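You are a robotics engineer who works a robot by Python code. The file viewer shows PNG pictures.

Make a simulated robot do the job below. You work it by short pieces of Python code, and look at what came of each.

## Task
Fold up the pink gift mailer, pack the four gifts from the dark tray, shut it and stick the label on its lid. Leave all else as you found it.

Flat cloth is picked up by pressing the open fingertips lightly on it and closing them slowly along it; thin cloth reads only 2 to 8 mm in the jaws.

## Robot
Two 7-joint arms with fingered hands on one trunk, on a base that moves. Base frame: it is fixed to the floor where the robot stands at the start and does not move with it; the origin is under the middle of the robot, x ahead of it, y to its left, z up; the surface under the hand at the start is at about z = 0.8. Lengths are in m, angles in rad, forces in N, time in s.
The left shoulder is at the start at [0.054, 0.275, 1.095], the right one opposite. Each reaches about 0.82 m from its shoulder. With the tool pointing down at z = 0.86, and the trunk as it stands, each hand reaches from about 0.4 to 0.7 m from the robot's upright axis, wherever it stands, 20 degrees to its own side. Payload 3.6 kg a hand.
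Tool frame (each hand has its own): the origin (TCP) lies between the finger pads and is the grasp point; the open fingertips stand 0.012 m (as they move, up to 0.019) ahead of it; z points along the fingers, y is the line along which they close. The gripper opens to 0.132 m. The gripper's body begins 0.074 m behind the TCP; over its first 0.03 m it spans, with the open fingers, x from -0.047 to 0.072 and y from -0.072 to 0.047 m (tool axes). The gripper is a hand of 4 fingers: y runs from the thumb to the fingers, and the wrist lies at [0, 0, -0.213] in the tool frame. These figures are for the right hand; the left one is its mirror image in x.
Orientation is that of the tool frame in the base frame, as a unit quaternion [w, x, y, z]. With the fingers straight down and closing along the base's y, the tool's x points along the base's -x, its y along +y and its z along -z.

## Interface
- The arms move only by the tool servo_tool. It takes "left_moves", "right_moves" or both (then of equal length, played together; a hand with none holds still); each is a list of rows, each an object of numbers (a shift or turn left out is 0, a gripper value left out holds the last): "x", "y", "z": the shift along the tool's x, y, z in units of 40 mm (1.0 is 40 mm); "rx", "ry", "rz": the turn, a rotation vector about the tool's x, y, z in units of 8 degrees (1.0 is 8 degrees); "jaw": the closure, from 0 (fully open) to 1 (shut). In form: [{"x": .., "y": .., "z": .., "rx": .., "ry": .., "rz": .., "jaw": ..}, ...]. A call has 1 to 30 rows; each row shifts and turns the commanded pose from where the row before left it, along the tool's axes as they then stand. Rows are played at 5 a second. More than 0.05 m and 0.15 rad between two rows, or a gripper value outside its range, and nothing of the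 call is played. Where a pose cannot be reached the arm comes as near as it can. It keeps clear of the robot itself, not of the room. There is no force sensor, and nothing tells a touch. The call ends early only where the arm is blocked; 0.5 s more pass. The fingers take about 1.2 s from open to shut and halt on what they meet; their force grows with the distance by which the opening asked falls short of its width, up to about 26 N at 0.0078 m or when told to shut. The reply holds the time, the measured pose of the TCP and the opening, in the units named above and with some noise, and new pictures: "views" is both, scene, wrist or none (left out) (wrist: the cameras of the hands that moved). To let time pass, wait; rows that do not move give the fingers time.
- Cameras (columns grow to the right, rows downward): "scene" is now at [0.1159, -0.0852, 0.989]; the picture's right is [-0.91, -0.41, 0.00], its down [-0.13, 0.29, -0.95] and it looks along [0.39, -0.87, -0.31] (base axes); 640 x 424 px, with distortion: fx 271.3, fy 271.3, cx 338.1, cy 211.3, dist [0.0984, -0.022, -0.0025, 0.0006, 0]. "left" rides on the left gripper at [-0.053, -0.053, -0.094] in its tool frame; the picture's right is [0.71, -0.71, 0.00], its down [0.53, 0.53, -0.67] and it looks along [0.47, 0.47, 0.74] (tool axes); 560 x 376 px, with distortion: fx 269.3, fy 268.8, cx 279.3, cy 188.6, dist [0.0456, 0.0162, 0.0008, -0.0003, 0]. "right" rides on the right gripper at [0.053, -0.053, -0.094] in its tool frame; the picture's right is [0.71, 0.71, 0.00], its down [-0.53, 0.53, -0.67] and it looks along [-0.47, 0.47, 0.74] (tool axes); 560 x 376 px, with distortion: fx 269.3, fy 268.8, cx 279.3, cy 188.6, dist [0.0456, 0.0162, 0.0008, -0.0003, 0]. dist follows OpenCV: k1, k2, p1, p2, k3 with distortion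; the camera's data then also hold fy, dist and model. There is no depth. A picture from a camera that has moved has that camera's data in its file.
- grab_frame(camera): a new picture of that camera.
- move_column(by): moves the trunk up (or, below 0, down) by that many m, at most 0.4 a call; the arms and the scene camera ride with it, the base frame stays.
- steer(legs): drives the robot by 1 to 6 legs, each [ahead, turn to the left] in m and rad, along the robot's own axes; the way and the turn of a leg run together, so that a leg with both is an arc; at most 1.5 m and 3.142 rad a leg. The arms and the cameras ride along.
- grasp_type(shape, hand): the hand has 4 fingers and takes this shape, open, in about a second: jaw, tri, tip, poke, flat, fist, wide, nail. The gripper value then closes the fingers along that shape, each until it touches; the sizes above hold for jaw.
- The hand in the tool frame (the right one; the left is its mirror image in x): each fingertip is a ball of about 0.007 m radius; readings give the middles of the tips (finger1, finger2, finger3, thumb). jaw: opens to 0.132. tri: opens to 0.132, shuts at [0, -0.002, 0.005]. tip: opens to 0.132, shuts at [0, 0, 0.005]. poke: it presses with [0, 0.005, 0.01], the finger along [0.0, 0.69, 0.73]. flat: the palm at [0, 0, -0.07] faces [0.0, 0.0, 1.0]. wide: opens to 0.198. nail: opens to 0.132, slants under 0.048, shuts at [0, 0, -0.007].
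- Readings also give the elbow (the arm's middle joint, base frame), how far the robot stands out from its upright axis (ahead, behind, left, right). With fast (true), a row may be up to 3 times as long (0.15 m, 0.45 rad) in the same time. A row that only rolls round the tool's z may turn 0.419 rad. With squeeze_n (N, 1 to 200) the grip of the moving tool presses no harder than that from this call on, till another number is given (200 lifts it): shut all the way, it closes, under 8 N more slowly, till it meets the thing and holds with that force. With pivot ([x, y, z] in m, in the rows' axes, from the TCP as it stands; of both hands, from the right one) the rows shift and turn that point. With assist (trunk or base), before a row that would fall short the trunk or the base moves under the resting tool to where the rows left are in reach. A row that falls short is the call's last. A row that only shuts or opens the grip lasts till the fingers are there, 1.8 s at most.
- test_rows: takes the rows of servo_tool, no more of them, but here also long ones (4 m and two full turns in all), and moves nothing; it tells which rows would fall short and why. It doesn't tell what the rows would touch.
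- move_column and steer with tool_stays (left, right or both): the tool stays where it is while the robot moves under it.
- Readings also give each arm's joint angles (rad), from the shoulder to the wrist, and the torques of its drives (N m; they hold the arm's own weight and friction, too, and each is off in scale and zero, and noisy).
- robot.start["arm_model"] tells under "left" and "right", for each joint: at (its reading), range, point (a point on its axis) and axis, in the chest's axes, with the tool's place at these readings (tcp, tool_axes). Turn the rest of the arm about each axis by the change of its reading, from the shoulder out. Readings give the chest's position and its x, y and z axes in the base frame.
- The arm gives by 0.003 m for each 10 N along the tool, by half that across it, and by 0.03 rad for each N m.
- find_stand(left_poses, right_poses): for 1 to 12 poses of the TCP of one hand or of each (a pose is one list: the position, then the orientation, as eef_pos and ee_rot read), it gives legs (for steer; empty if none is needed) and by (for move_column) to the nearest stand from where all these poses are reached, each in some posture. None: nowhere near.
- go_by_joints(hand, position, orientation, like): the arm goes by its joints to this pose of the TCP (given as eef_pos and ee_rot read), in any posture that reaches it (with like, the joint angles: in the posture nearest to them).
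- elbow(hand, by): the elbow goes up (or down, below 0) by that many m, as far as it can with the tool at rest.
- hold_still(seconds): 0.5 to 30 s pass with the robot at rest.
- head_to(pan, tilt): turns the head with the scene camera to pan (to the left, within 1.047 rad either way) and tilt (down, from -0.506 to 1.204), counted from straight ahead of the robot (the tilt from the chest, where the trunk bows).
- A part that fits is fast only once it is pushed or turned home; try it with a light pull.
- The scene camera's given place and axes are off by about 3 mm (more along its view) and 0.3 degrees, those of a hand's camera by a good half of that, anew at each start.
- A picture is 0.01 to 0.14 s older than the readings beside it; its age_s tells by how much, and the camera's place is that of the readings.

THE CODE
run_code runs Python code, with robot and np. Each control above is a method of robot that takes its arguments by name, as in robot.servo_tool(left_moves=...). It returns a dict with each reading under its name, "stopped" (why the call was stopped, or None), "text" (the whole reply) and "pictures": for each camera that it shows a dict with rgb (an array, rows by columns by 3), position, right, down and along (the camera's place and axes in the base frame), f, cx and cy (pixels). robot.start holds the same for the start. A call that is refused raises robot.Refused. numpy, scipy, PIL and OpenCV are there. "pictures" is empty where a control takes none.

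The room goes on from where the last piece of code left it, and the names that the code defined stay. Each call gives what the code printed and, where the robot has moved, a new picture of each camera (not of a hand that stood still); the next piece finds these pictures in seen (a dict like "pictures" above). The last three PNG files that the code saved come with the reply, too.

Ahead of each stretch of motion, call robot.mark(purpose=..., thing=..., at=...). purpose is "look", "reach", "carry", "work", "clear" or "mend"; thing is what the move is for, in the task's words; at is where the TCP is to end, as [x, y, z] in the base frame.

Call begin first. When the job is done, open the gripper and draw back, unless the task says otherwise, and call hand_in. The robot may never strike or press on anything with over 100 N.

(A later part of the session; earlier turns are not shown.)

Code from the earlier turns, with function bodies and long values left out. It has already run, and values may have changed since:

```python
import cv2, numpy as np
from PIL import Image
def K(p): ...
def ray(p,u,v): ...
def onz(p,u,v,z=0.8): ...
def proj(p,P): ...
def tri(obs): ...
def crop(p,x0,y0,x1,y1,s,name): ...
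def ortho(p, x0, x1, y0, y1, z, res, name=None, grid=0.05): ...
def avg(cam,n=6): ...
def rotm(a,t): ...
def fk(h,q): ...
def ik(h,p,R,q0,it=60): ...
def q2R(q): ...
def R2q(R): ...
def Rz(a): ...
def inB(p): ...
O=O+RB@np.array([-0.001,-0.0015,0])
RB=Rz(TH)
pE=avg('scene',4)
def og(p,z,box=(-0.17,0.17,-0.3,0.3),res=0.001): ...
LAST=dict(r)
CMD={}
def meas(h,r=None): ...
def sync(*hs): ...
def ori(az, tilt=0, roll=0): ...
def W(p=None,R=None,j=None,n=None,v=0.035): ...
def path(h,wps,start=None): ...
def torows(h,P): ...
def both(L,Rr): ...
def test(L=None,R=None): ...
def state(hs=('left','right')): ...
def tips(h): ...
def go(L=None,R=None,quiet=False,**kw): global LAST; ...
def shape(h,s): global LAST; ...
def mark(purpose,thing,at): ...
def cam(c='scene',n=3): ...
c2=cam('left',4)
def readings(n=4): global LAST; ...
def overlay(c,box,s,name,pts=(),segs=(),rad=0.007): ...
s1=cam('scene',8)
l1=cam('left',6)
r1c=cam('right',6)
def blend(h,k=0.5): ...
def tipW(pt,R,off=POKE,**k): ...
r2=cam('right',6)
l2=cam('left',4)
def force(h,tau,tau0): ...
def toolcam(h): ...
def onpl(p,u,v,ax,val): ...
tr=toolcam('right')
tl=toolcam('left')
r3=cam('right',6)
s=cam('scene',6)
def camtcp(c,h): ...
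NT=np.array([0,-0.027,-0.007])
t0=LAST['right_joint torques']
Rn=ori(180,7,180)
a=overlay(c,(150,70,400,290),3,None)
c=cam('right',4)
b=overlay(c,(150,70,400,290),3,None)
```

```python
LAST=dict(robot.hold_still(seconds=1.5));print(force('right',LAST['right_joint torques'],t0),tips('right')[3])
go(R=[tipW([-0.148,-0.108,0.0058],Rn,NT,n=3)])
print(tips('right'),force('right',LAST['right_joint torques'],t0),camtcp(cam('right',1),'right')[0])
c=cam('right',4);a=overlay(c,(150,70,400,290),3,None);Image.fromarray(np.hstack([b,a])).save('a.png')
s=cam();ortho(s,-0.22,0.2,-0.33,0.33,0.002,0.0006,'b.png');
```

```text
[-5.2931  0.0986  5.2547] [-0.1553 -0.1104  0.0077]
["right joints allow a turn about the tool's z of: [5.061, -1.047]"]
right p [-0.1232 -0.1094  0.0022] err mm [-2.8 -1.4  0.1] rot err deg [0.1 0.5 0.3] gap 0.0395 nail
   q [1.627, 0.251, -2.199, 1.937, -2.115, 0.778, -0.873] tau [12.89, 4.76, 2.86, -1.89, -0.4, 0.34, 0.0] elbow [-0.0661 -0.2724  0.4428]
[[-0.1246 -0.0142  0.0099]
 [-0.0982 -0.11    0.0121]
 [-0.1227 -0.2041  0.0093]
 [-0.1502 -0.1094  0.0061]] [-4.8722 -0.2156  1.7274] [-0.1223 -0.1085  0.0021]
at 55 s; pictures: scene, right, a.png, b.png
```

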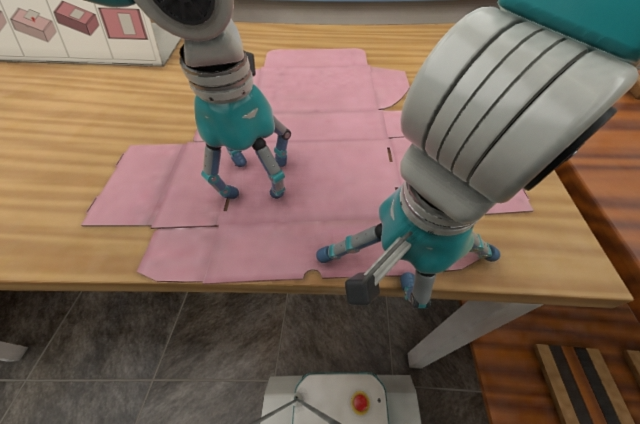

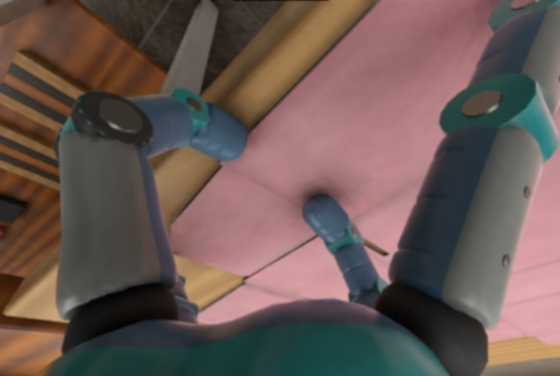

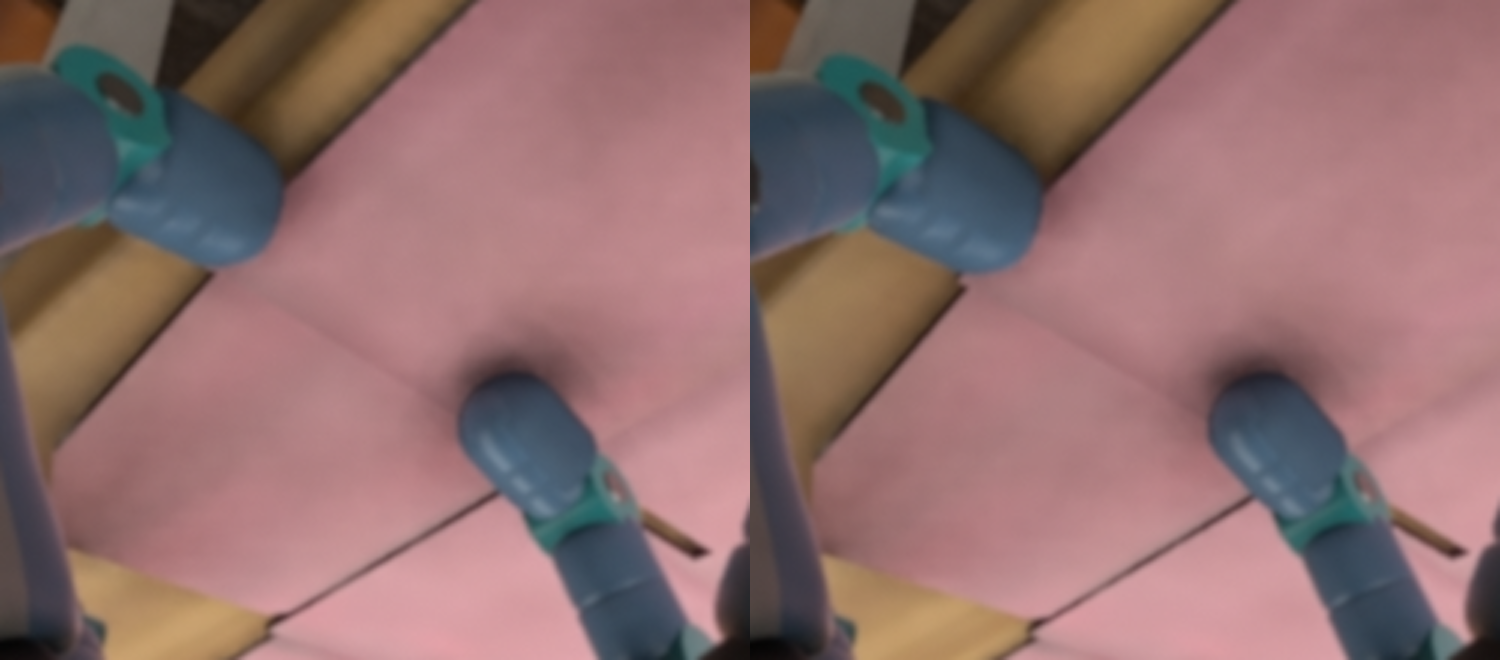

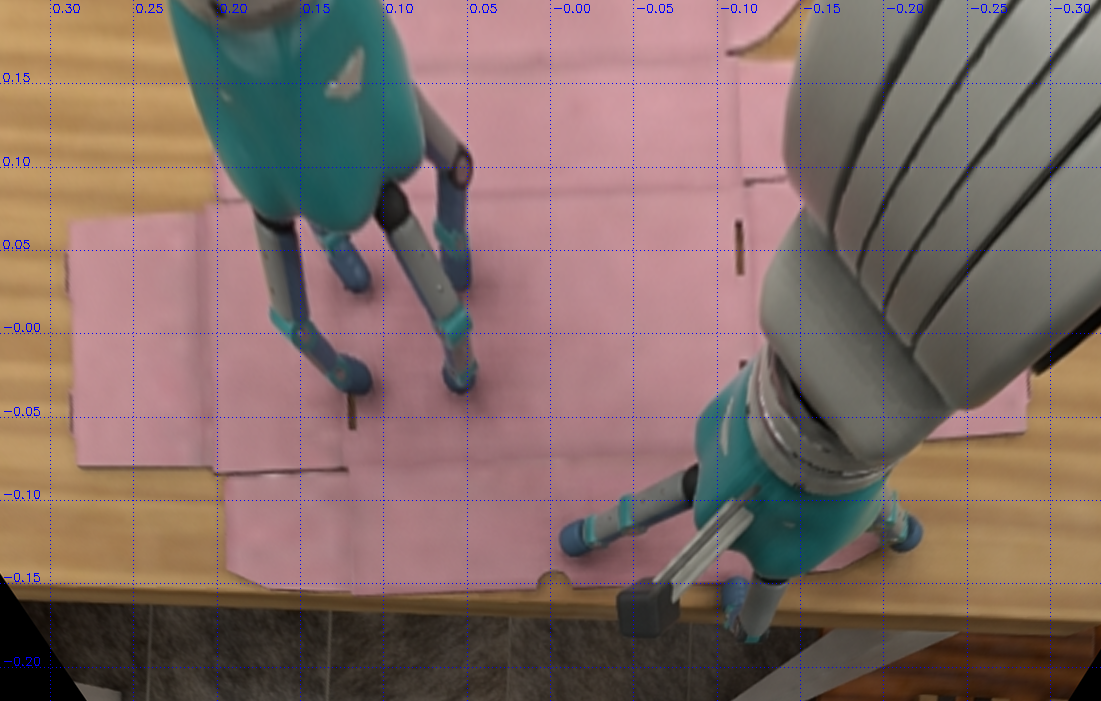

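```python
go(R=[tipW([-0.1475,-0.108,0.010],Rn,NT,n=3),tipW([-0.1455,-0.108,0.018],Rn,NT,n=3)])
print(tips('right'),force('right',LAST['right_joint torques'],t0))
c=cam('right',4);a=overlay(c,(150,70,400,290),4,'a.png')
s=cam();crop(s,120,190,520,320,3,'b.png')
```

```text
["right joints allow a turn about the tool's z of: [5.061, -1.047]"]
right p [-0.1177 -0.1092  0.0127] err mm [ 0.1 -1.2 -1.6] rot err deg [-0.  -0.   0.2] gap 0.0389 nail
   q [1.655, 0.269, -2.189, 1.957, -2.096, 0.78, -0.883] tau [12.93, 4.36, 3.83, 0.4, 0.03, 0.11, 0.0] elbow [-0.0662 -0.2758  0.4532]
[[-0.119  -0.014   0.0203]
 [-0.0929 -0.1099  0.0228]
 [-0.1174 -0.2039  0.02  ]
 [-0.1448 -0.1091  0.0164]] [-0.4437  1.0216 -5.3727]
at 56 s; pictures: scene, right, a.png, b.png
```

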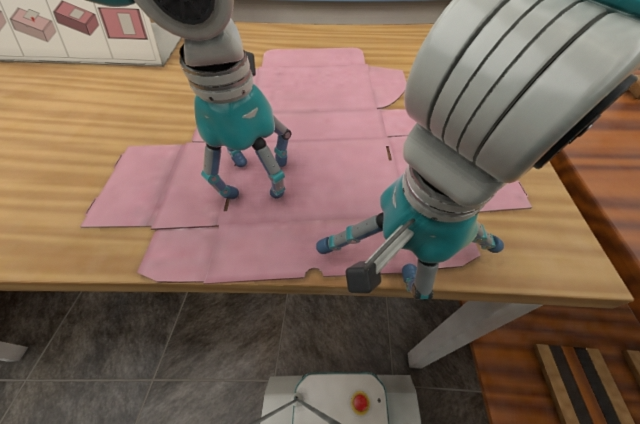

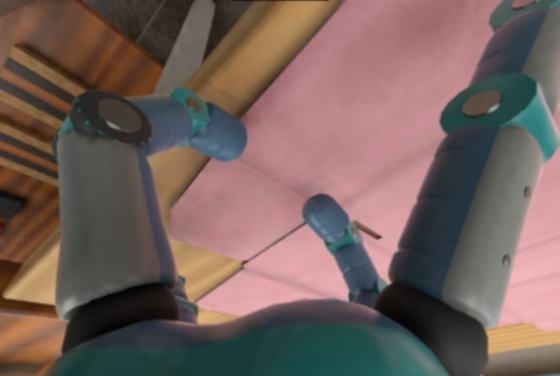

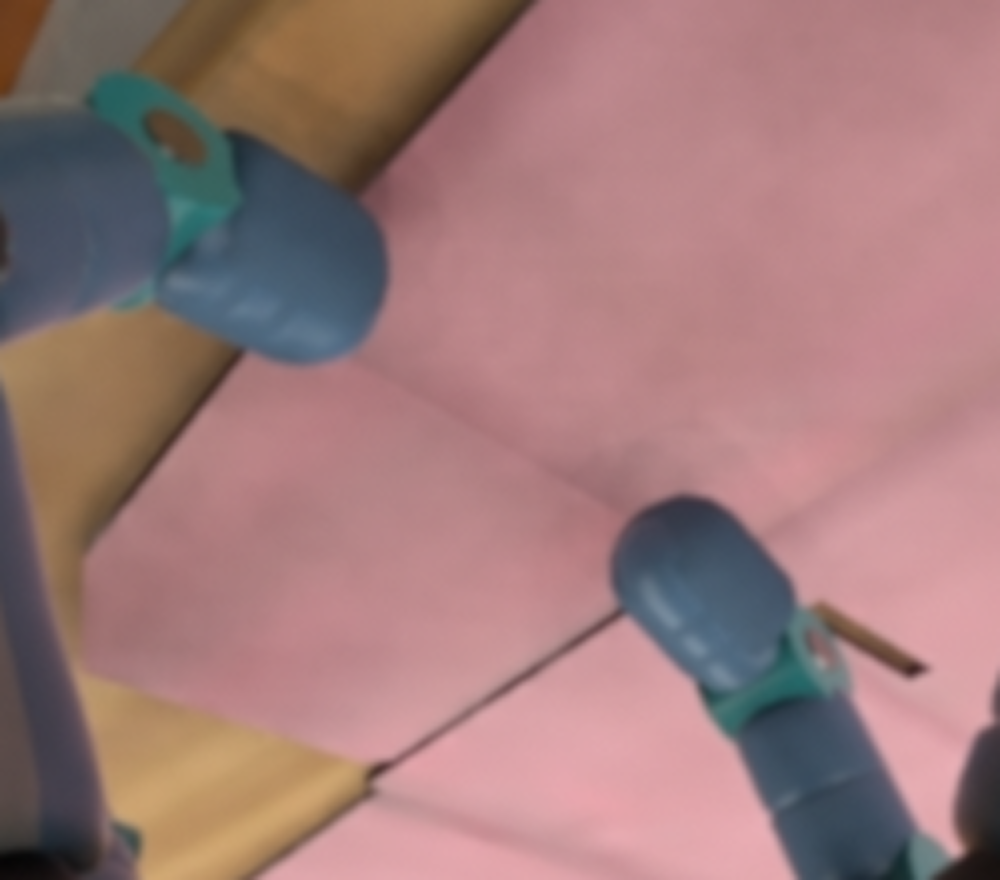

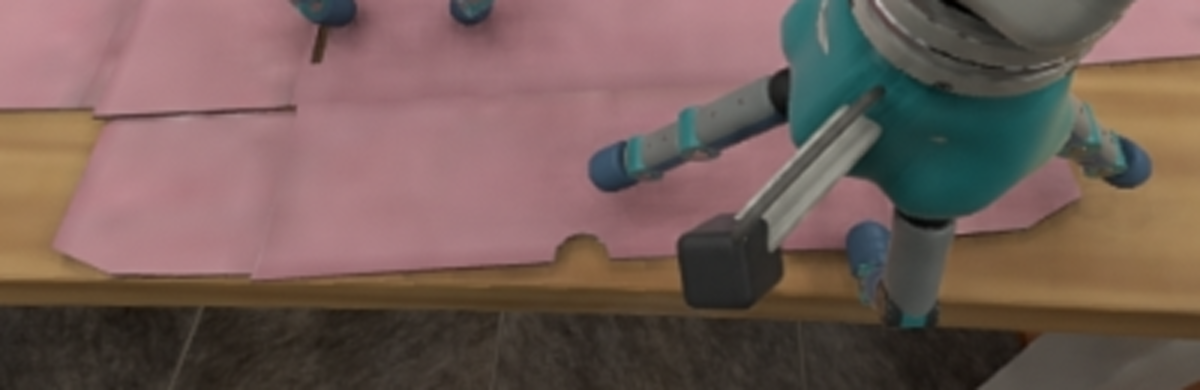

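```python
mark('work','the pink gift mailer: draw its front wall over the table edge',[-0.01,0.05,0.011])
Rl=CMD['left'][1]
go(L=[W([0.008,0.08,0.028],n=2),W([0.025,0.05,0.028],j=0.0,n=4),W(n=2),W([0.025,0.05,0.018],n=2)],R=[W([-0.16,-0.1,0.05],n=4)])
tl0=LAST['left_joint torques'];print(tips('left'))
go(L=[W([0.025,0.05,0.0105],n=3)]);print(tips('left'),force('left',LAST['left_joint torques'],tl0))
go(L=[W([0.008,0.05,0.0105],Rz(np.radians(-1.5))@Rl,n=4)]);print(tips('left'),force('left',LAST['left_joint torques'],tl0))
s=cam();ortho(s,-0.22,0.2,-0.33,0.33,0.002,0.0006,'a.png');
```

```text
["left joints allow a turn about the tool's z of: [3.491, -3.142]", "right joints allow a turn about the tool's z of: [4.887, -0.873]"]
left p [0.024  0.0502 0.0204] err mm [-1.   0.2  2.4] rot err deg [-0.1  0.1  0.1] gap 0.1317 jaw
   q [1.183, 0.44, -1.501, 1.395, -1.861, 1.229, 0.452] tau [13.74, 3.78, 4.76, 0.01, -0.1, -0.06, -0.09] elbow [-0.0913  0.2939  0.3389]
right p [-0.1597 -0.1014  0.051 ] err mm [ 0.3 -1.4  1. ] rot err deg [-0.  -0.   0.2] gap 0.0389 nail
   q [1.721, 0.257, -2.119, 2.126, -2.108, 0.88, -0.738] tau [11.58, 4.01, 3.64, 0.42, 0.08, 0.01, -0.04] elbow [-0.07   -0.2611  0.472 ]
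[[ 0.0753  0.1025  0.0159]
 [-0.0269  0.1019  0.0145]
 [-0.0277 -0.0012  0.0155]
 [ 0.0745 -0.0013  0.0156]]
["left joints allow a turn about the tool's z of: [3.491, -3.142]"]
left p [0.0246 0.0484 0.0145] err mm [-0.4 -1.6  4. ] rot err deg [-0.   0.   0.1] gap 0.132 jaw
   q [1.176, 0.429, -1.504, 1.379, -1.868, 1.22, 0.449] tau [12.22, 3.48, 3.67, -0.17, 0.13, -0.2, -0.03] elbow [-0.0918  0.2904  0.3351]
[[ 0.0759  0.1007  0.0102]
 [-0.0263  0.1001  0.0086]
 [-0.0271 -0.003   0.0094]
 [ 0.0752 -0.0031  0.0097]] [0.212  0.2583 3.7841]
["left joints allow a turn about the tool's z of: [3.491, -3.142]"]
left p [0.0111 0.048  0.0134] err mm [ 3.1 -2.   2.9] rot err deg [0.1 0.1 0.3] gap 0.1319 jaw
   q [1.171, 0.445, -1.515, 1.443, -1.885, 1.225, 0.478] tau [11.54, 3.82, 3.43, 0.9, 0.35, 0.07, -0.03] elbow [-0.0942  0.2974  0.3341]
[[ 0.0651  0.0987  0.0084]
 [-0.0386  0.1004  0.009 ]
 [-0.0417 -0.0021  0.0083]
 [ 0.062  -0.0042  0.0088]] [ 3.4487 -1.554   1.5458]
at 61 s; pictures: scene, right, left, a.png
```

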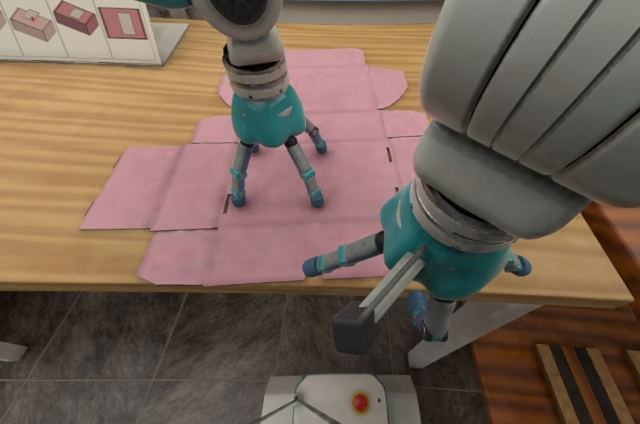

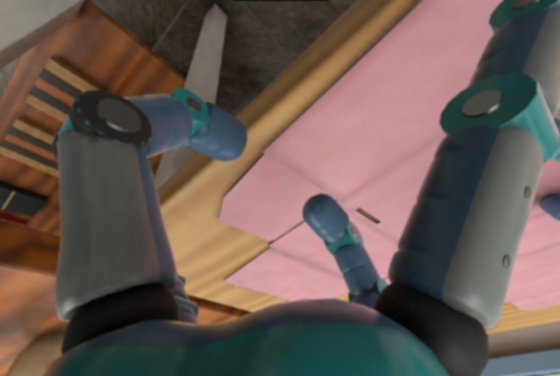

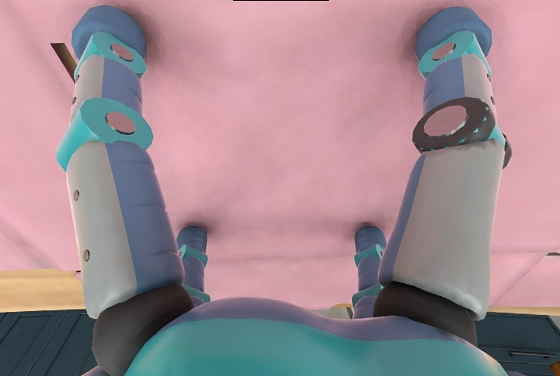

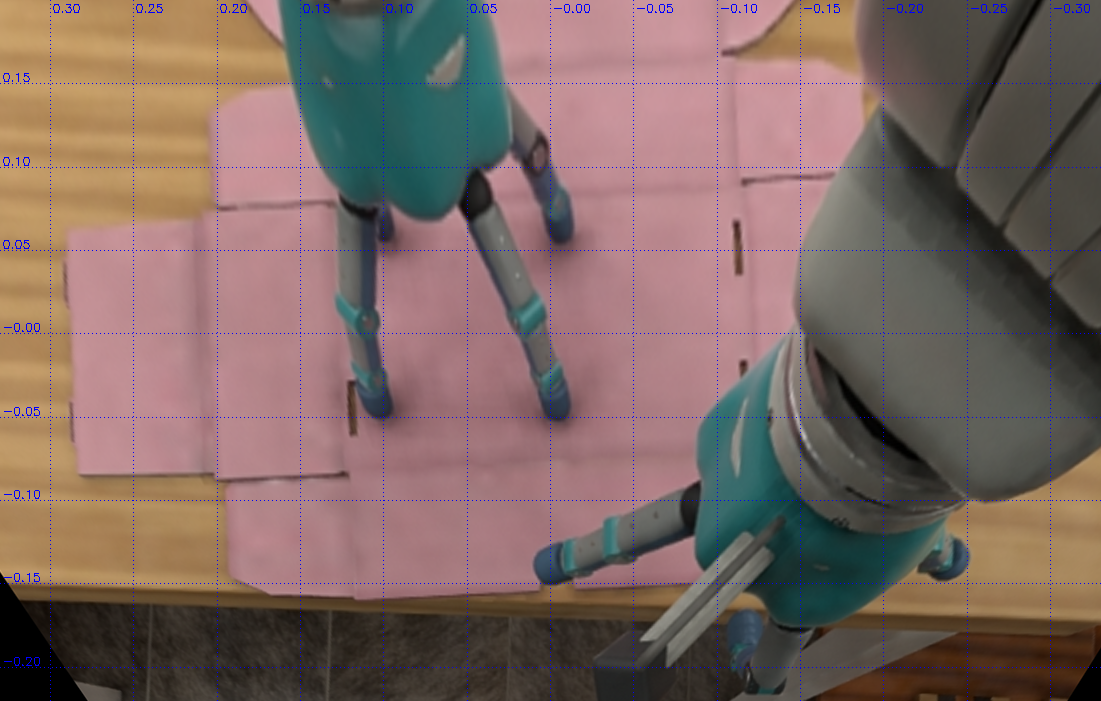

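```python
mark('reach','front wall of the pink gift mailer',[-0.16,-0.1,0.012])
shape('right','poke')
POKE=np.array([0,0.002,0.0045]);Rw=ori(182.6,6,180)
go(L=[W([0.0105,0.05,0.008],n=3)],R=[tipW([-0.157,-0.1,0.016],Rw,n=4)])
t0=LAST['right_joint torques'];print(tips('right')[3],LAST['right_fingertips'])
mark('work','front wall of the pink gift mailer',[-0.145,-0.1,0.012])
go(R=[tipW([-0.157,-0.1,0.006],Rw,n=3)])
print(tips('right')[3],force('right',LAST['right_joint torques'],t0),camtcp(cam('right',1),'right')[0])
c=cam('right',4);a=overlay(c,(190,100,400,290),4,None)
go(R=[tipW([-0.143,-0.1,0.006],Rw,n=2)])
print(tips('right')[3],force('right',LAST['right_joint torques'],t0),camtcp(cam('right',1),'right')[0])
c=cam('right',4);b=overlay(c,(190,100,400,290),4,None);Image.fromarray(np.hstack([a,b])).save('a.png')
s=cam();ortho(s,-0.22,0.2,-0.33,0.33,0.002,0.0006,'b.png');
```

```text
right poke None [[0.0175, 0.0005, -0.026], [0.0, 0.0178, -0.0254], [-0.017, 0.0, -0.0261], [-0.0008, 0.0044, 0.0042]]
["left joints allow a turn about the tool's z of: [3.491, -3.142]", "right joints allow a turn about the tool's z of: [4.887, -0.873]"]
left p [0.01   0.0477 0.014 ] err mm [-0.5 -2.3  6. ] rot err deg [ 0.  -0.   0.3] gap 0.131 jaw
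   q [1.169, 0.445, -1.515, 1.44, -1.887, 1.222, 0.476] tau [11.54, 4.58, 2.67, -0.92, -0.32, 0.03, 0.01] elbow [-0.0899  0.2988  0.3324]
right p [-0.1607 -0.102   0.0166] err mm [ 0.  -1.8 -2. ] rot err deg [-0.1 -0.1 -0. ] gap 0.0002 poke
   q [1.648, 0.22, -2.166, 2.047, -2.154, 0.846, -0.784] tau [11.45, 3.27, 3.41, 0.34, 0.11, 0.01, -0.08] elbow [-0.0705 -0.26    0.4477]
[-0.1593 -0.1019  0.0107] [[0.0199, -0.0001, -0.027], [0.0005, 0.0192, -0.0269], [-0.0189, 0.0005, -0.0272], [0.0, 0.0007, 0.006]]
["right joints allow a turn about the tool's z of: [4.887, -0.873]"]
right p [-0.1635 -0.1007  0.011 ] err mm [-2.8 -0.5  2.4] rot err deg [ 0.   0.1 -0. ] gap 0.0002 poke
   q [1.628, 0.211, -2.173, 2.032, -2.166, 0.845, -0.785] tau [10.53, 3.39, 2.43, -1.31, -0.29, 0.24, 0.01] elbow [-0.0716 -0.2594  0.4388]
[-0.1605 -0.1007  0.0074] [-2.5592 -1.195   7.994 ] [-0.1627 -0.101   0.0093]
["right joints allow a turn about the tool's z of: [5.061, -0.873]"]
right p [-0.1511 -0.1004  0.0128] err mm [-4.4 -0.3  4.2] rot err deg [0.1 0.3 0.1] gap 0.0002 poke
   q [1.644, 0.225, -2.175, 2.004, -2.129, 0.812, -0.836] tau [10.99, 4.71, 1.24, -1.96, -0.29, 0.57, -0.03] elbow [-0.0739 -0.2626  0.4452]
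[-0.1516 -0.1004  0.0074] [-4.7566  1.1677  8.0147] [-0.149  -0.1     0.0128]
at 66 s; pictures: scene, right, a.png, b.png
```

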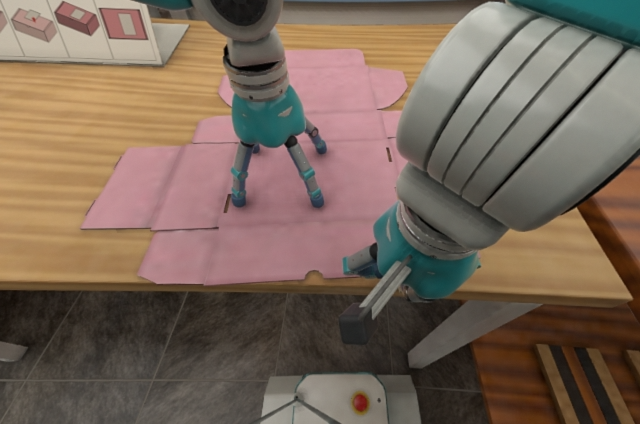

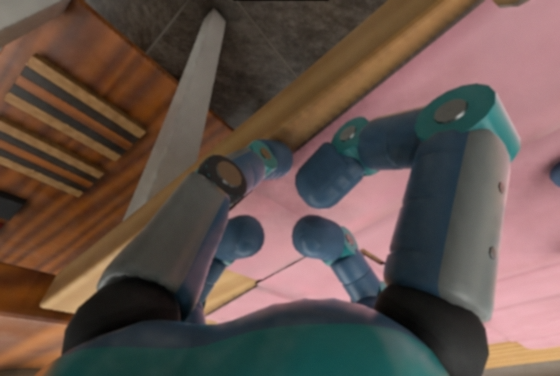

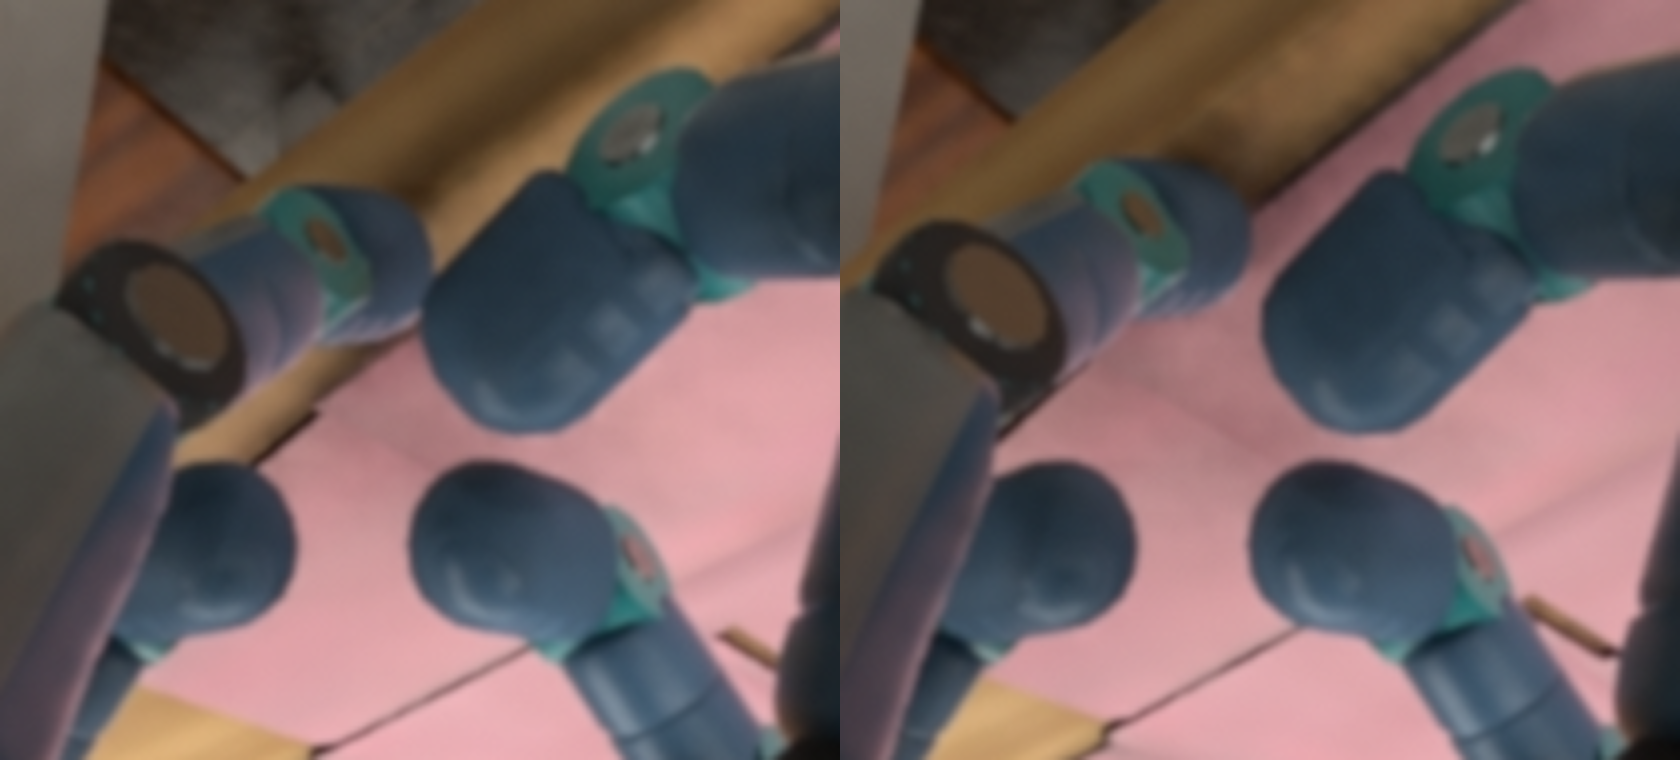

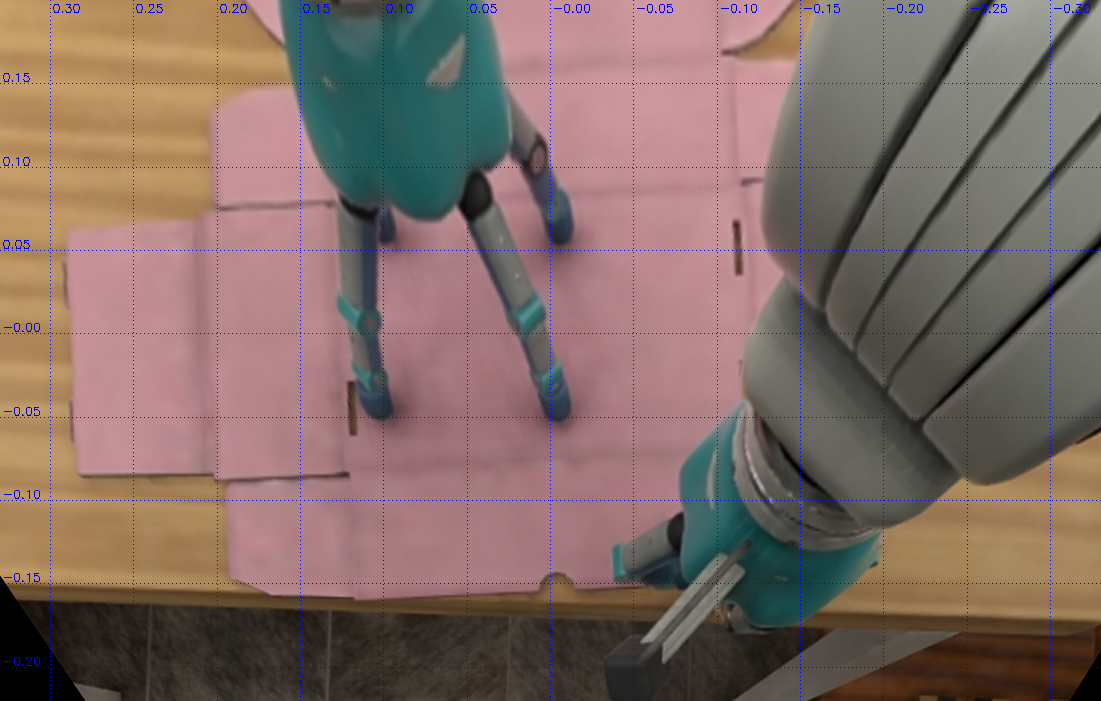

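```python
go(R=[tipW([-0.140,-0.1,0.0085],Rw,n=2)])
print(tips('right')[3],force('right',LAST['right_joint torques'],t0),camtcp(cam('right',1),'right')[0])
c=cam('right',4);a=overlay(c,(190,100,400,290),4,None)
go(R=[tipW([-0.139,-0.1,0.014],Rw,n=3)])
print(tips('right')[3],force('right',LAST['right_joint torques'],t0),camtcp(cam('right',1),'right')[0])
c=cam('right',4);b=overlay(c,(190,100,400,290),4,None);Image.fromarray(np.hstack([a,b])).save('a.png')
s=cam();crop(s,120,190,520,320,3,'b.png')
```

```text
["right joints allow a turn about the tool's z of: [5.061, -0.873]"]
right p [-0.1464 -0.0995  0.016 ] err mm [-2.7  0.6  4.9] rot err deg [0.1 0.4 0.1] gap 0.0002 poke
   q [1.651, 0.23, -2.173, 2.002, -2.115, 0.805, -0.85] tau [10.77, 4.43, 1.12, -2.65, -0.33, 0.57, -0.09] elbow [-0.0713 -0.2627  0.4468]
[-0.1494 -0.0991  0.009 ] [-5.7333  0.0797 10.8895] [-0.1467 -0.0987  0.0142]
["right joints allow a turn about the tool's z of: [5.061, -0.873]"]
right p [-0.142  -0.1012  0.0163] err mm [ 0.7 -1.  -0.3] rot err deg [ 0.   0.1 -0. ] gap 0.0002 poke
   q [1.66, 0.236, -2.173, 2.0, -2.107, 0.805, -0.857] tau [12.14, 4.29, 3.27, -0.77, -0.15, 0.34, -0.02] elbow [-0.0698 -0.2643  0.4515]
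[-0.1449 -0.1007  0.0093] [-2.5459  0.1143  0.292 ] [-0.1437 -0.0997  0.0171]
at 68 s; pictures: scene, right, a.png, b.png
```

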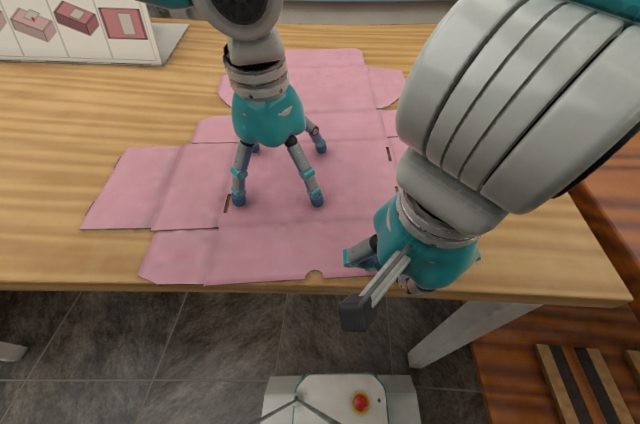

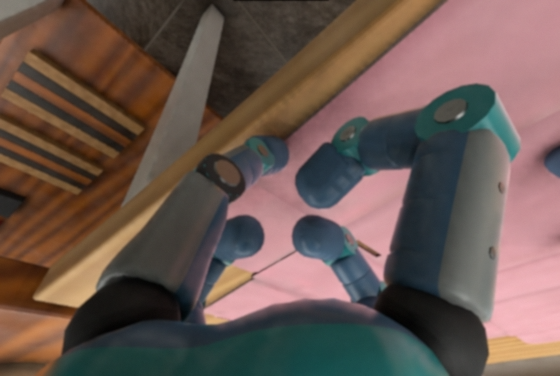

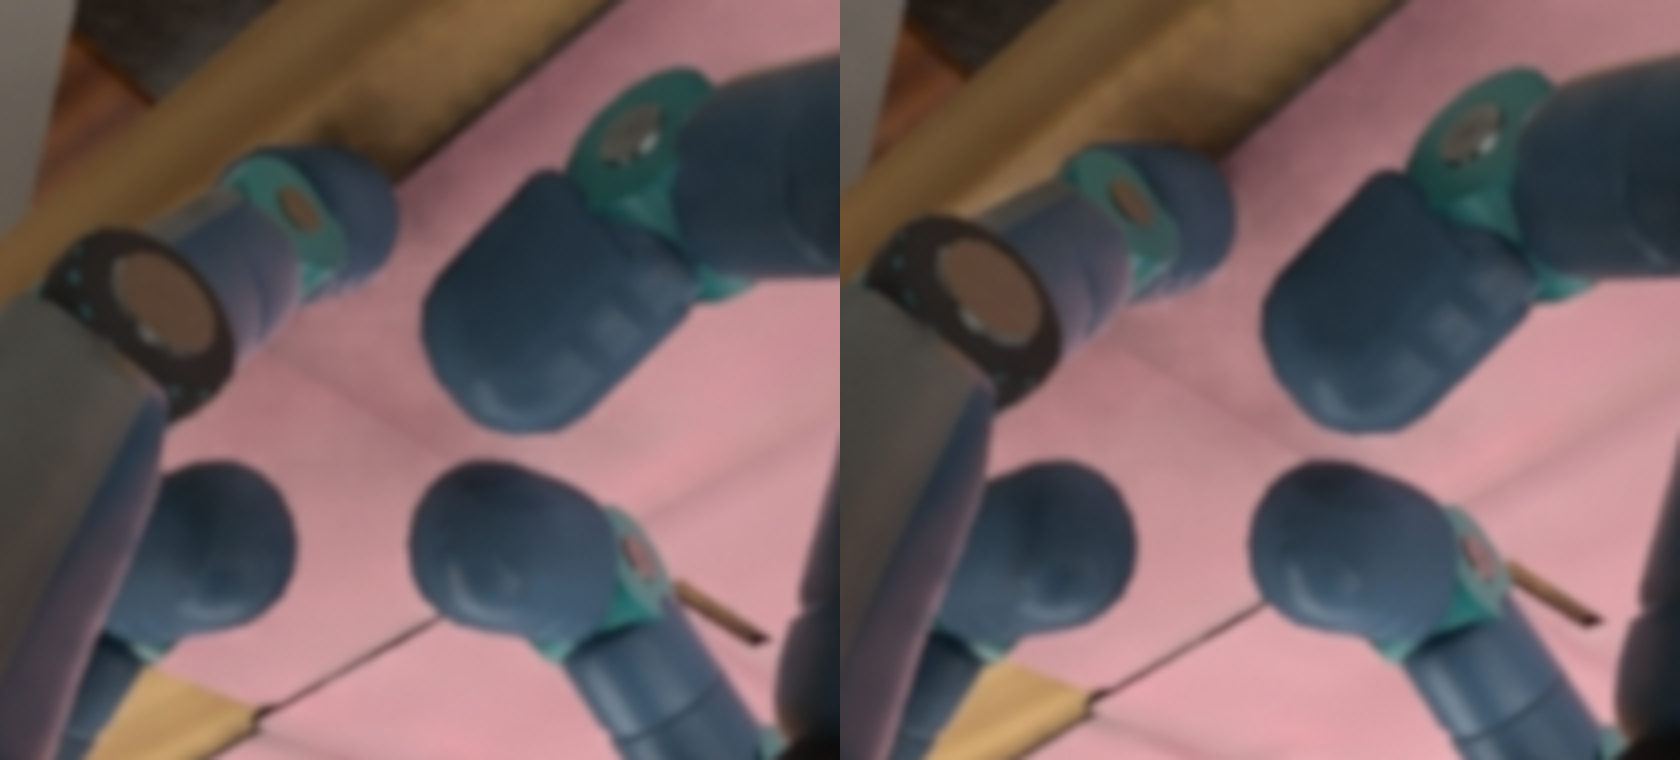

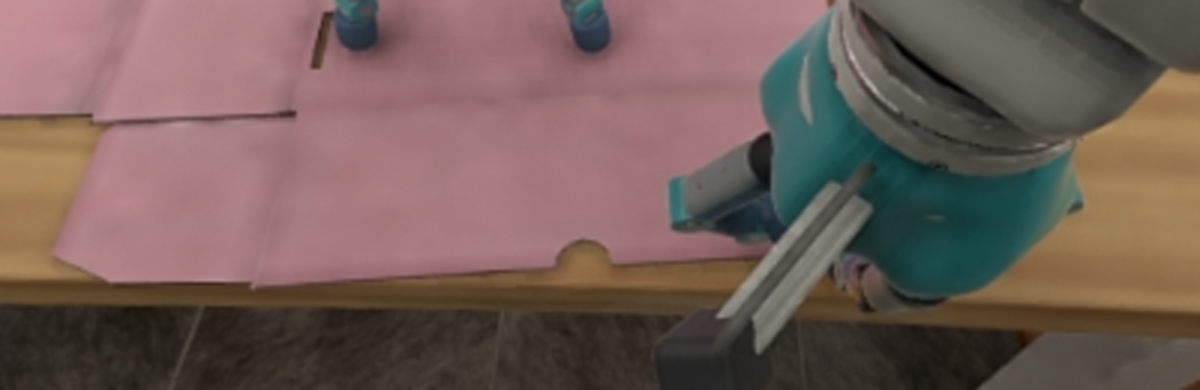

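```python
mark('work','the pink gift mailer: draw its front wall over the table edge',[-0.025,0.05,0.008])
Rw=ori(180,15,180)
go(L=[W(n=2),W([-0.012,0.05,0.008],Rz(np.radians(-3))@Rl,n=5)],R=[tipW([-0.15,-0.1,0.025],Rw,n=2),tipW([-0.2,-0.1,0.025],Rw,n=4)])
print(tips('left'),force('left',LAST['left_joint torques'],tl0))
s=cam();ortho(s,-0.22,0.2,-0.33,0.33,0.002,0.0006,'a.png');
```

```text
["left joints allow a turn about the tool's z of: [3.491, -3.142]", "right joints allow a turn about the tool's z of: [4.538, -0.524]"]
left p [-0.0085  0.0476  0.0128] err mm [ 3.5 -2.4  4.8] rot err deg [ 0.1  0.1 -0.1] gap 0.1303 jaw
   q [1.161, 0.463, -1.532, 1.525, -1.918, 1.229, 0.52] tau [9.4, 2.85, 2.3, 0.23, 0.49, 0.16, -0.06] elbow [-0.0957  0.3037  0.3353]
right p [-0.2041 -0.1028  0.027 ] err mm [-0.1 -2.8 -0. ] rot err deg [0.2 0.  0.1] gap 0.0002 poke
   q [1.588, 0.106, -2.149, 2.196, -2.363, 1.169, -0.445] tau [10.51, 3.44, 3.32, 1.14, 0.1, 0.05, -0.08] elbow [-0.079  -0.2321  0.4174]
[[ 0.0461  0.0969  0.0081]
 [-0.0572  0.1023  0.0071]
 [-0.0625 -0.0013  0.0085]
 [ 0.0394 -0.008   0.0079]] [ 3.0367 -0.0679  7.9859]
at 70 s; pictures: scene, right, left, a.png
```

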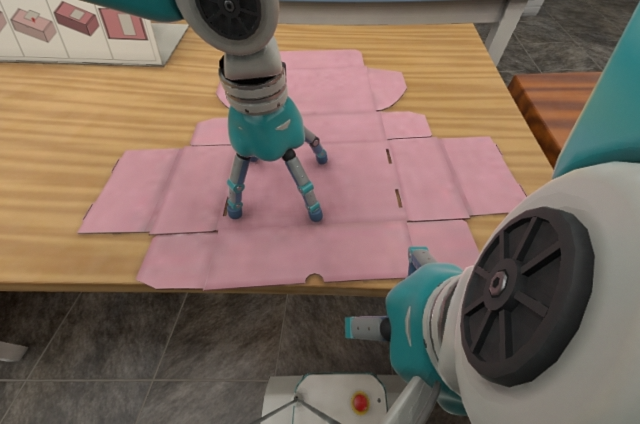

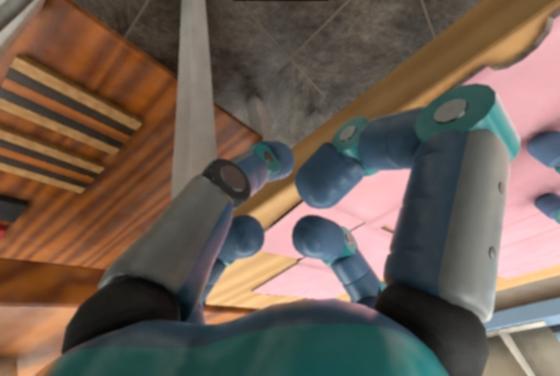

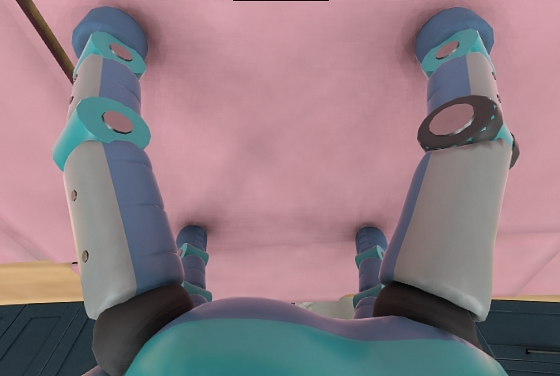

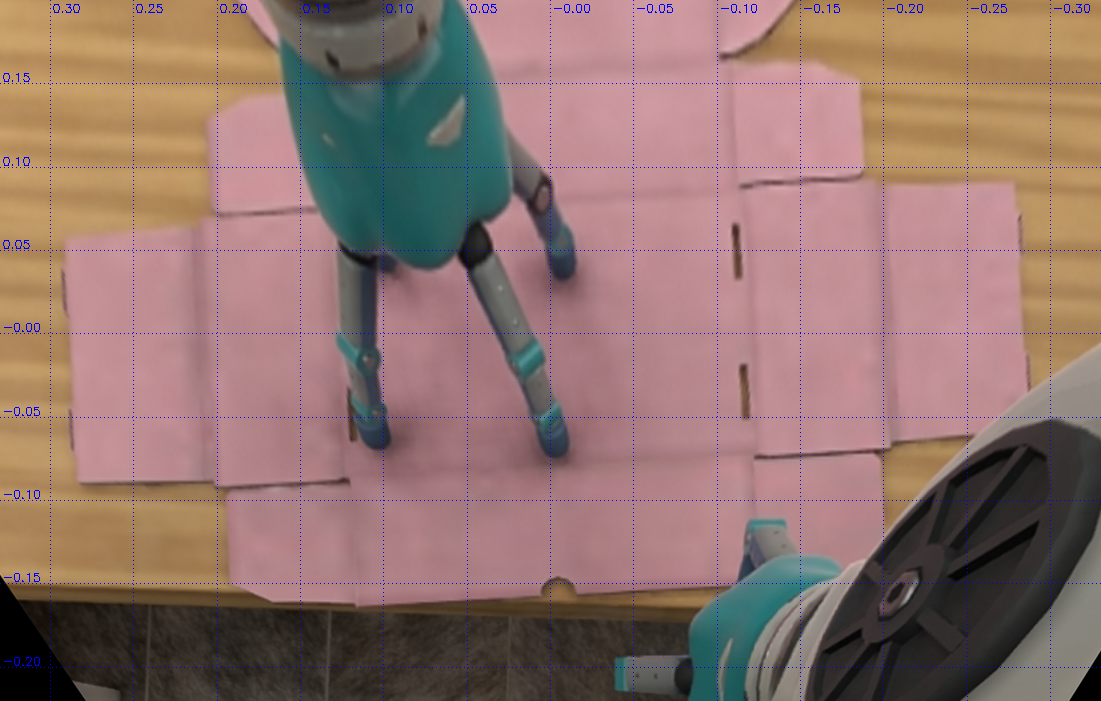

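```python
SC=np.array([0.004,0.0,0.0])   # scene camera offset (along robot's heading), found against both hand cameras
def cam(c='scene',n=3):
    p=avg(c,n)
    if c=='scene': p['position']=p['position']+Rz(LAST['robot x, y, heading'][2])@SC
    return inB(p)
CMD['right']=(CMD['right'][0]+np.array([0,-0.0012,-0.0005]),CMD['right'][1])
CMD['left']=(CMD['left'][0]+np.array([-0.0003,-0.0005,0.002]),CMD['left'][1])
mark('reach','front wall of the pink gift mailer',[-0.18,0.105,0.02])
go(L=[W([-0.012,0.06,0.04],n=2)],quiet=True)
shape('left','poke');shape('right','jaw')
Rw=ori(183,22,180)
L=[W([-0.09,0.12,0.06],ori(180,8,90+20),n=9),tipW([-0.182,0.105,0.02],Rw,n=9)]
Rr=[W([-0.12,-0.13,0.06],ori(290,5,0),n=9),W([0.025,-0.052,0.025],ori(228,0,0),n=9)]
test(L,Rr);go(L,Rr)
s=cam();ortho(s,-0.22,0.2,-0.33,0.33,0.002,0.0006,'a.png');
l=cam('left');ortho(l,-0.2,0.0,0.0,0.3,0.002,0.0003,'b.png',0.01);print(tips('left')[3],tips('right'))
```

```text
["left joints allow a turn about the tool's z of: [3.491, -3.142]"]
left poke None [[-0.0184, 0.0002, -0.0253], [0.0005, 0.0174, -0.0253], [0.0163, 0.0004, -0.0242], [-0.0004, 0.0007, 0.0052]]
right jaw None [[0.0712, 0.0, 0.0061], [-0.0002, 0.071, 0.0049], [-0.0712, 0.0007, 0.0056], [-0.0006, -0.0699, 0.0069]]
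19 rows: every row is in reach
left fingertips at the last pose, as now bent (base frame): [[0.1, -0.597, 0.845], [0.121, -0.582, 0.853], [0.108, -0.56, 0.846], [0.115, -0.581, 0.816]]
right fingertips at the last pose, as now bent (base frame): [[0.313, -0.847, 0.82], [0.215, -0.825, 0.819], [0.237, -0.727, 0.82], [0.334, -0.75, 0.819]]
["left joints allow a turn about the tool's z of: [1.222, -4.189]", "right joints allow a turn about the tool's z of: [2.618, -3.316]"]
left p [-0.1865  0.1042  0.0203] err mm [-0.3 -0.6 -1.2] rot err deg [-0.4  0.1  0.3] gap 0.0001 poke
   q [1.361, 0.347, -2.178, 2.313, -2.627, 1.435, -0.506] tau [9.86, 4.07, 2.74, 1.64, 0.0, 0.11, -0.02] elbow [-0.0791  0.2593  0.3656]
right p [ 0.0256 -0.0518  0.0238] err mm [ 0.6  0.2 -1.2] rot err deg [0.3 0.2 0.2] gap 0.1314 jaw
   q [1.377, 0.248, -1.721, 1.22, -1.625, 1.082, 0.431] tau [14.85, 3.6, 4.63, -0.36, 0.03, -0.13, -0.02] elbow [-0.0759 -0.2877  0.3734]
[-0.1846  0.1043  0.0156] [[ 0.079  -0.1001  0.0187]
 [-0.0232 -0.1064  0.0186]
 [-0.0278 -0.0039  0.0192]
 [ 0.0751  0.0023  0.0192]]
at 77 s; pictures: scene, right, left, a.png, b.png
```

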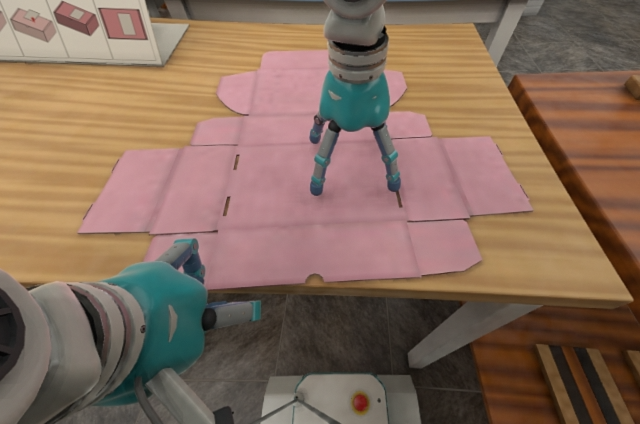

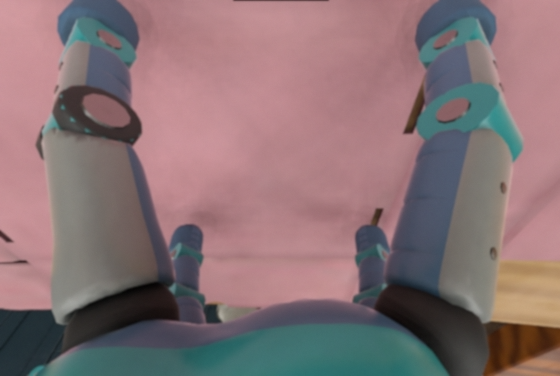

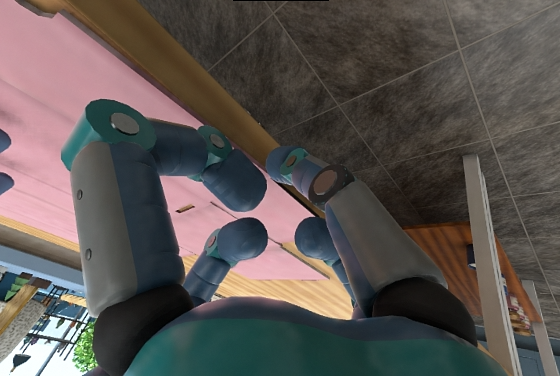

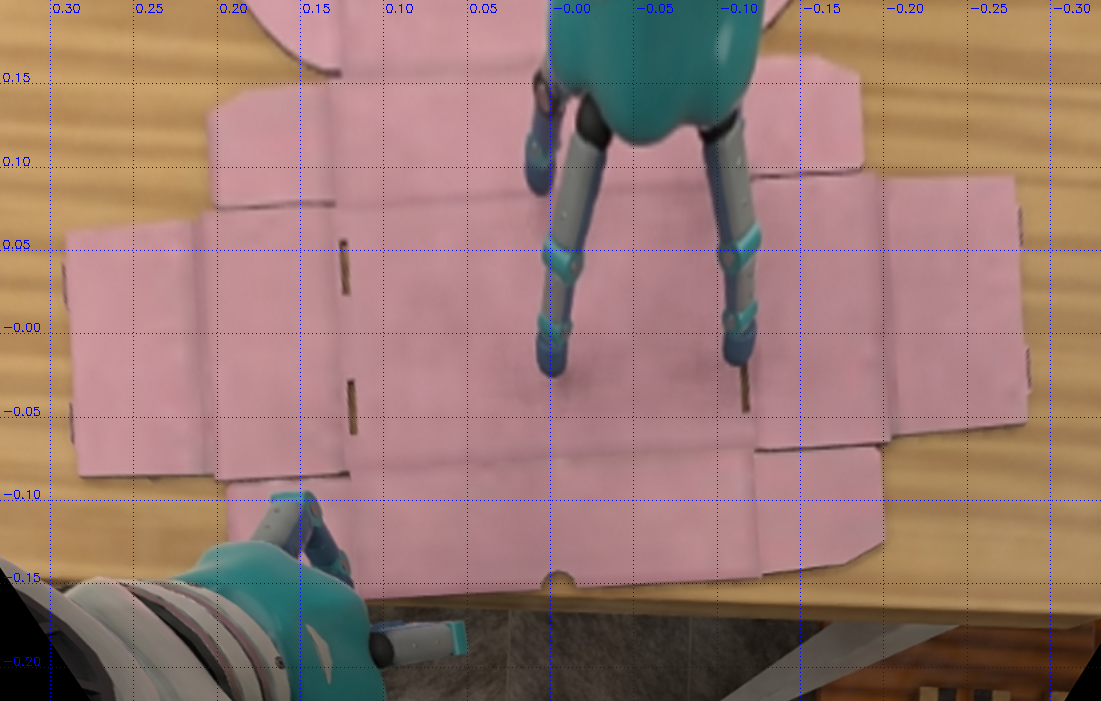

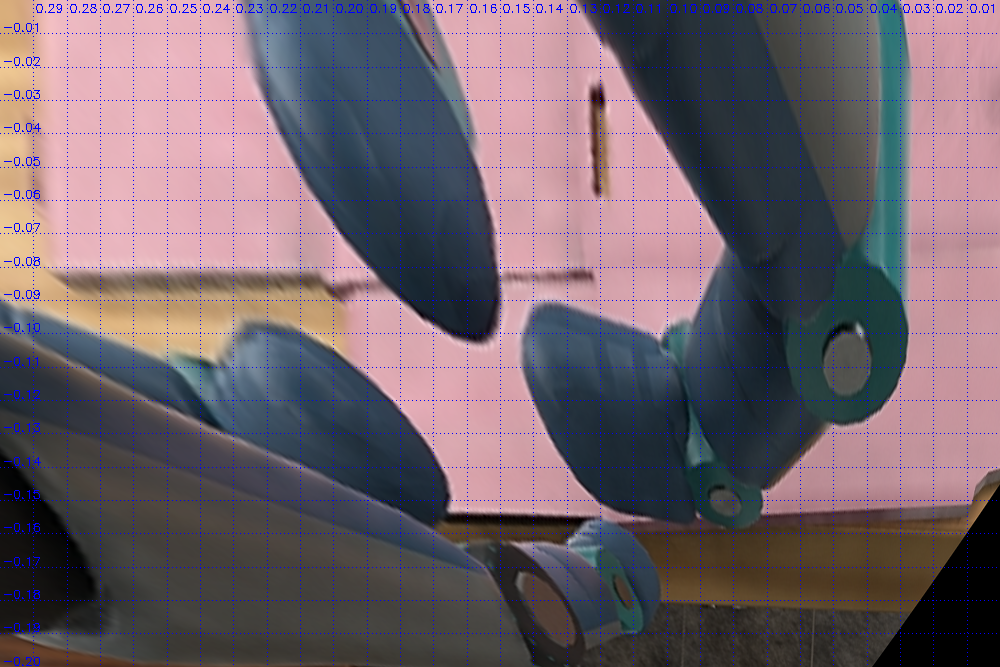

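```python
mark('work','front wall of the pink gift mailer',[-0.15,0.108,0.025])
POKE=np.array([0,0.0015,0.005])
go(L=[tipW([-0.172,0.108,-0.013],Rw,n=3),tipW([-0.1585,0.108,-0.013],Rw,n=3)],R=[W([0.025,-0.052,0.016],n=2),W([0.025,-0.052,0.0115],n=2)])
print(tips('left')[3])
go(L=[tipW([-0.158,0.108,-0.002],Rw,n=3),tipW([-0.156,0.108,0.004],Rw,n=2),tipW([-0.152,0.108,0.010],Rw,n=2),tipW([-0.146,0.108,0.021],Rw,n=2)])
print(tips('left')[3])
```

```text
["left joints allow a turn about the tool's z of: [1.222, -4.189]", "right joints allow a turn about the tool's z of: [2.618, -3.316]"]
left p [-0.1616  0.1067 -0.0125] err mm [ 1.2 -1.1 -1. ] rot err deg [-0.3  0.1  0.4] gap 0.0001 poke
   q [1.33, 0.36, -2.215, 2.178, -2.667, 1.319, -0.557] tau [10.39, 4.33, 2.81, 1.78, -0.03, 0.14, -0.11] elbow [-0.0804  0.2686  0.3544]
right p [ 0.0257 -0.0516  0.0131] err mm [0.7 0.4 1.6] rot err deg [0.2 0.1 0.3] gap 0.1317 jaw
   q [1.36, 0.234, -1.73, 1.196, -1.635, 1.066, 0.422] tau [12.71, 2.69, 3.34, -0.98, 0.09, 0.1, -0.09] elbow [-0.077  -0.2821  0.3679]
[-0.1596  0.1068 -0.0172]
["left joints allow a turn about the tool's z of: [1.396, -4.363]"]
left p [-0.1527  0.1076  0.0209] err mm [-2.4 -0.2 -1.6] rot err deg [-0.3  0.3  0.3] gap 0.0001 poke
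   q [1.414, 0.415, -2.173, 2.258, -2.601, 1.314, -0.581] tau [12.26, 3.97, 4.61, -0.22, -0.68, 0.62, -0.09] elbow [-0.0751  0.2761  0.3889]
[-0.1515  0.1075  0.0153]
at 81 s; pictures: scene, right, left
```

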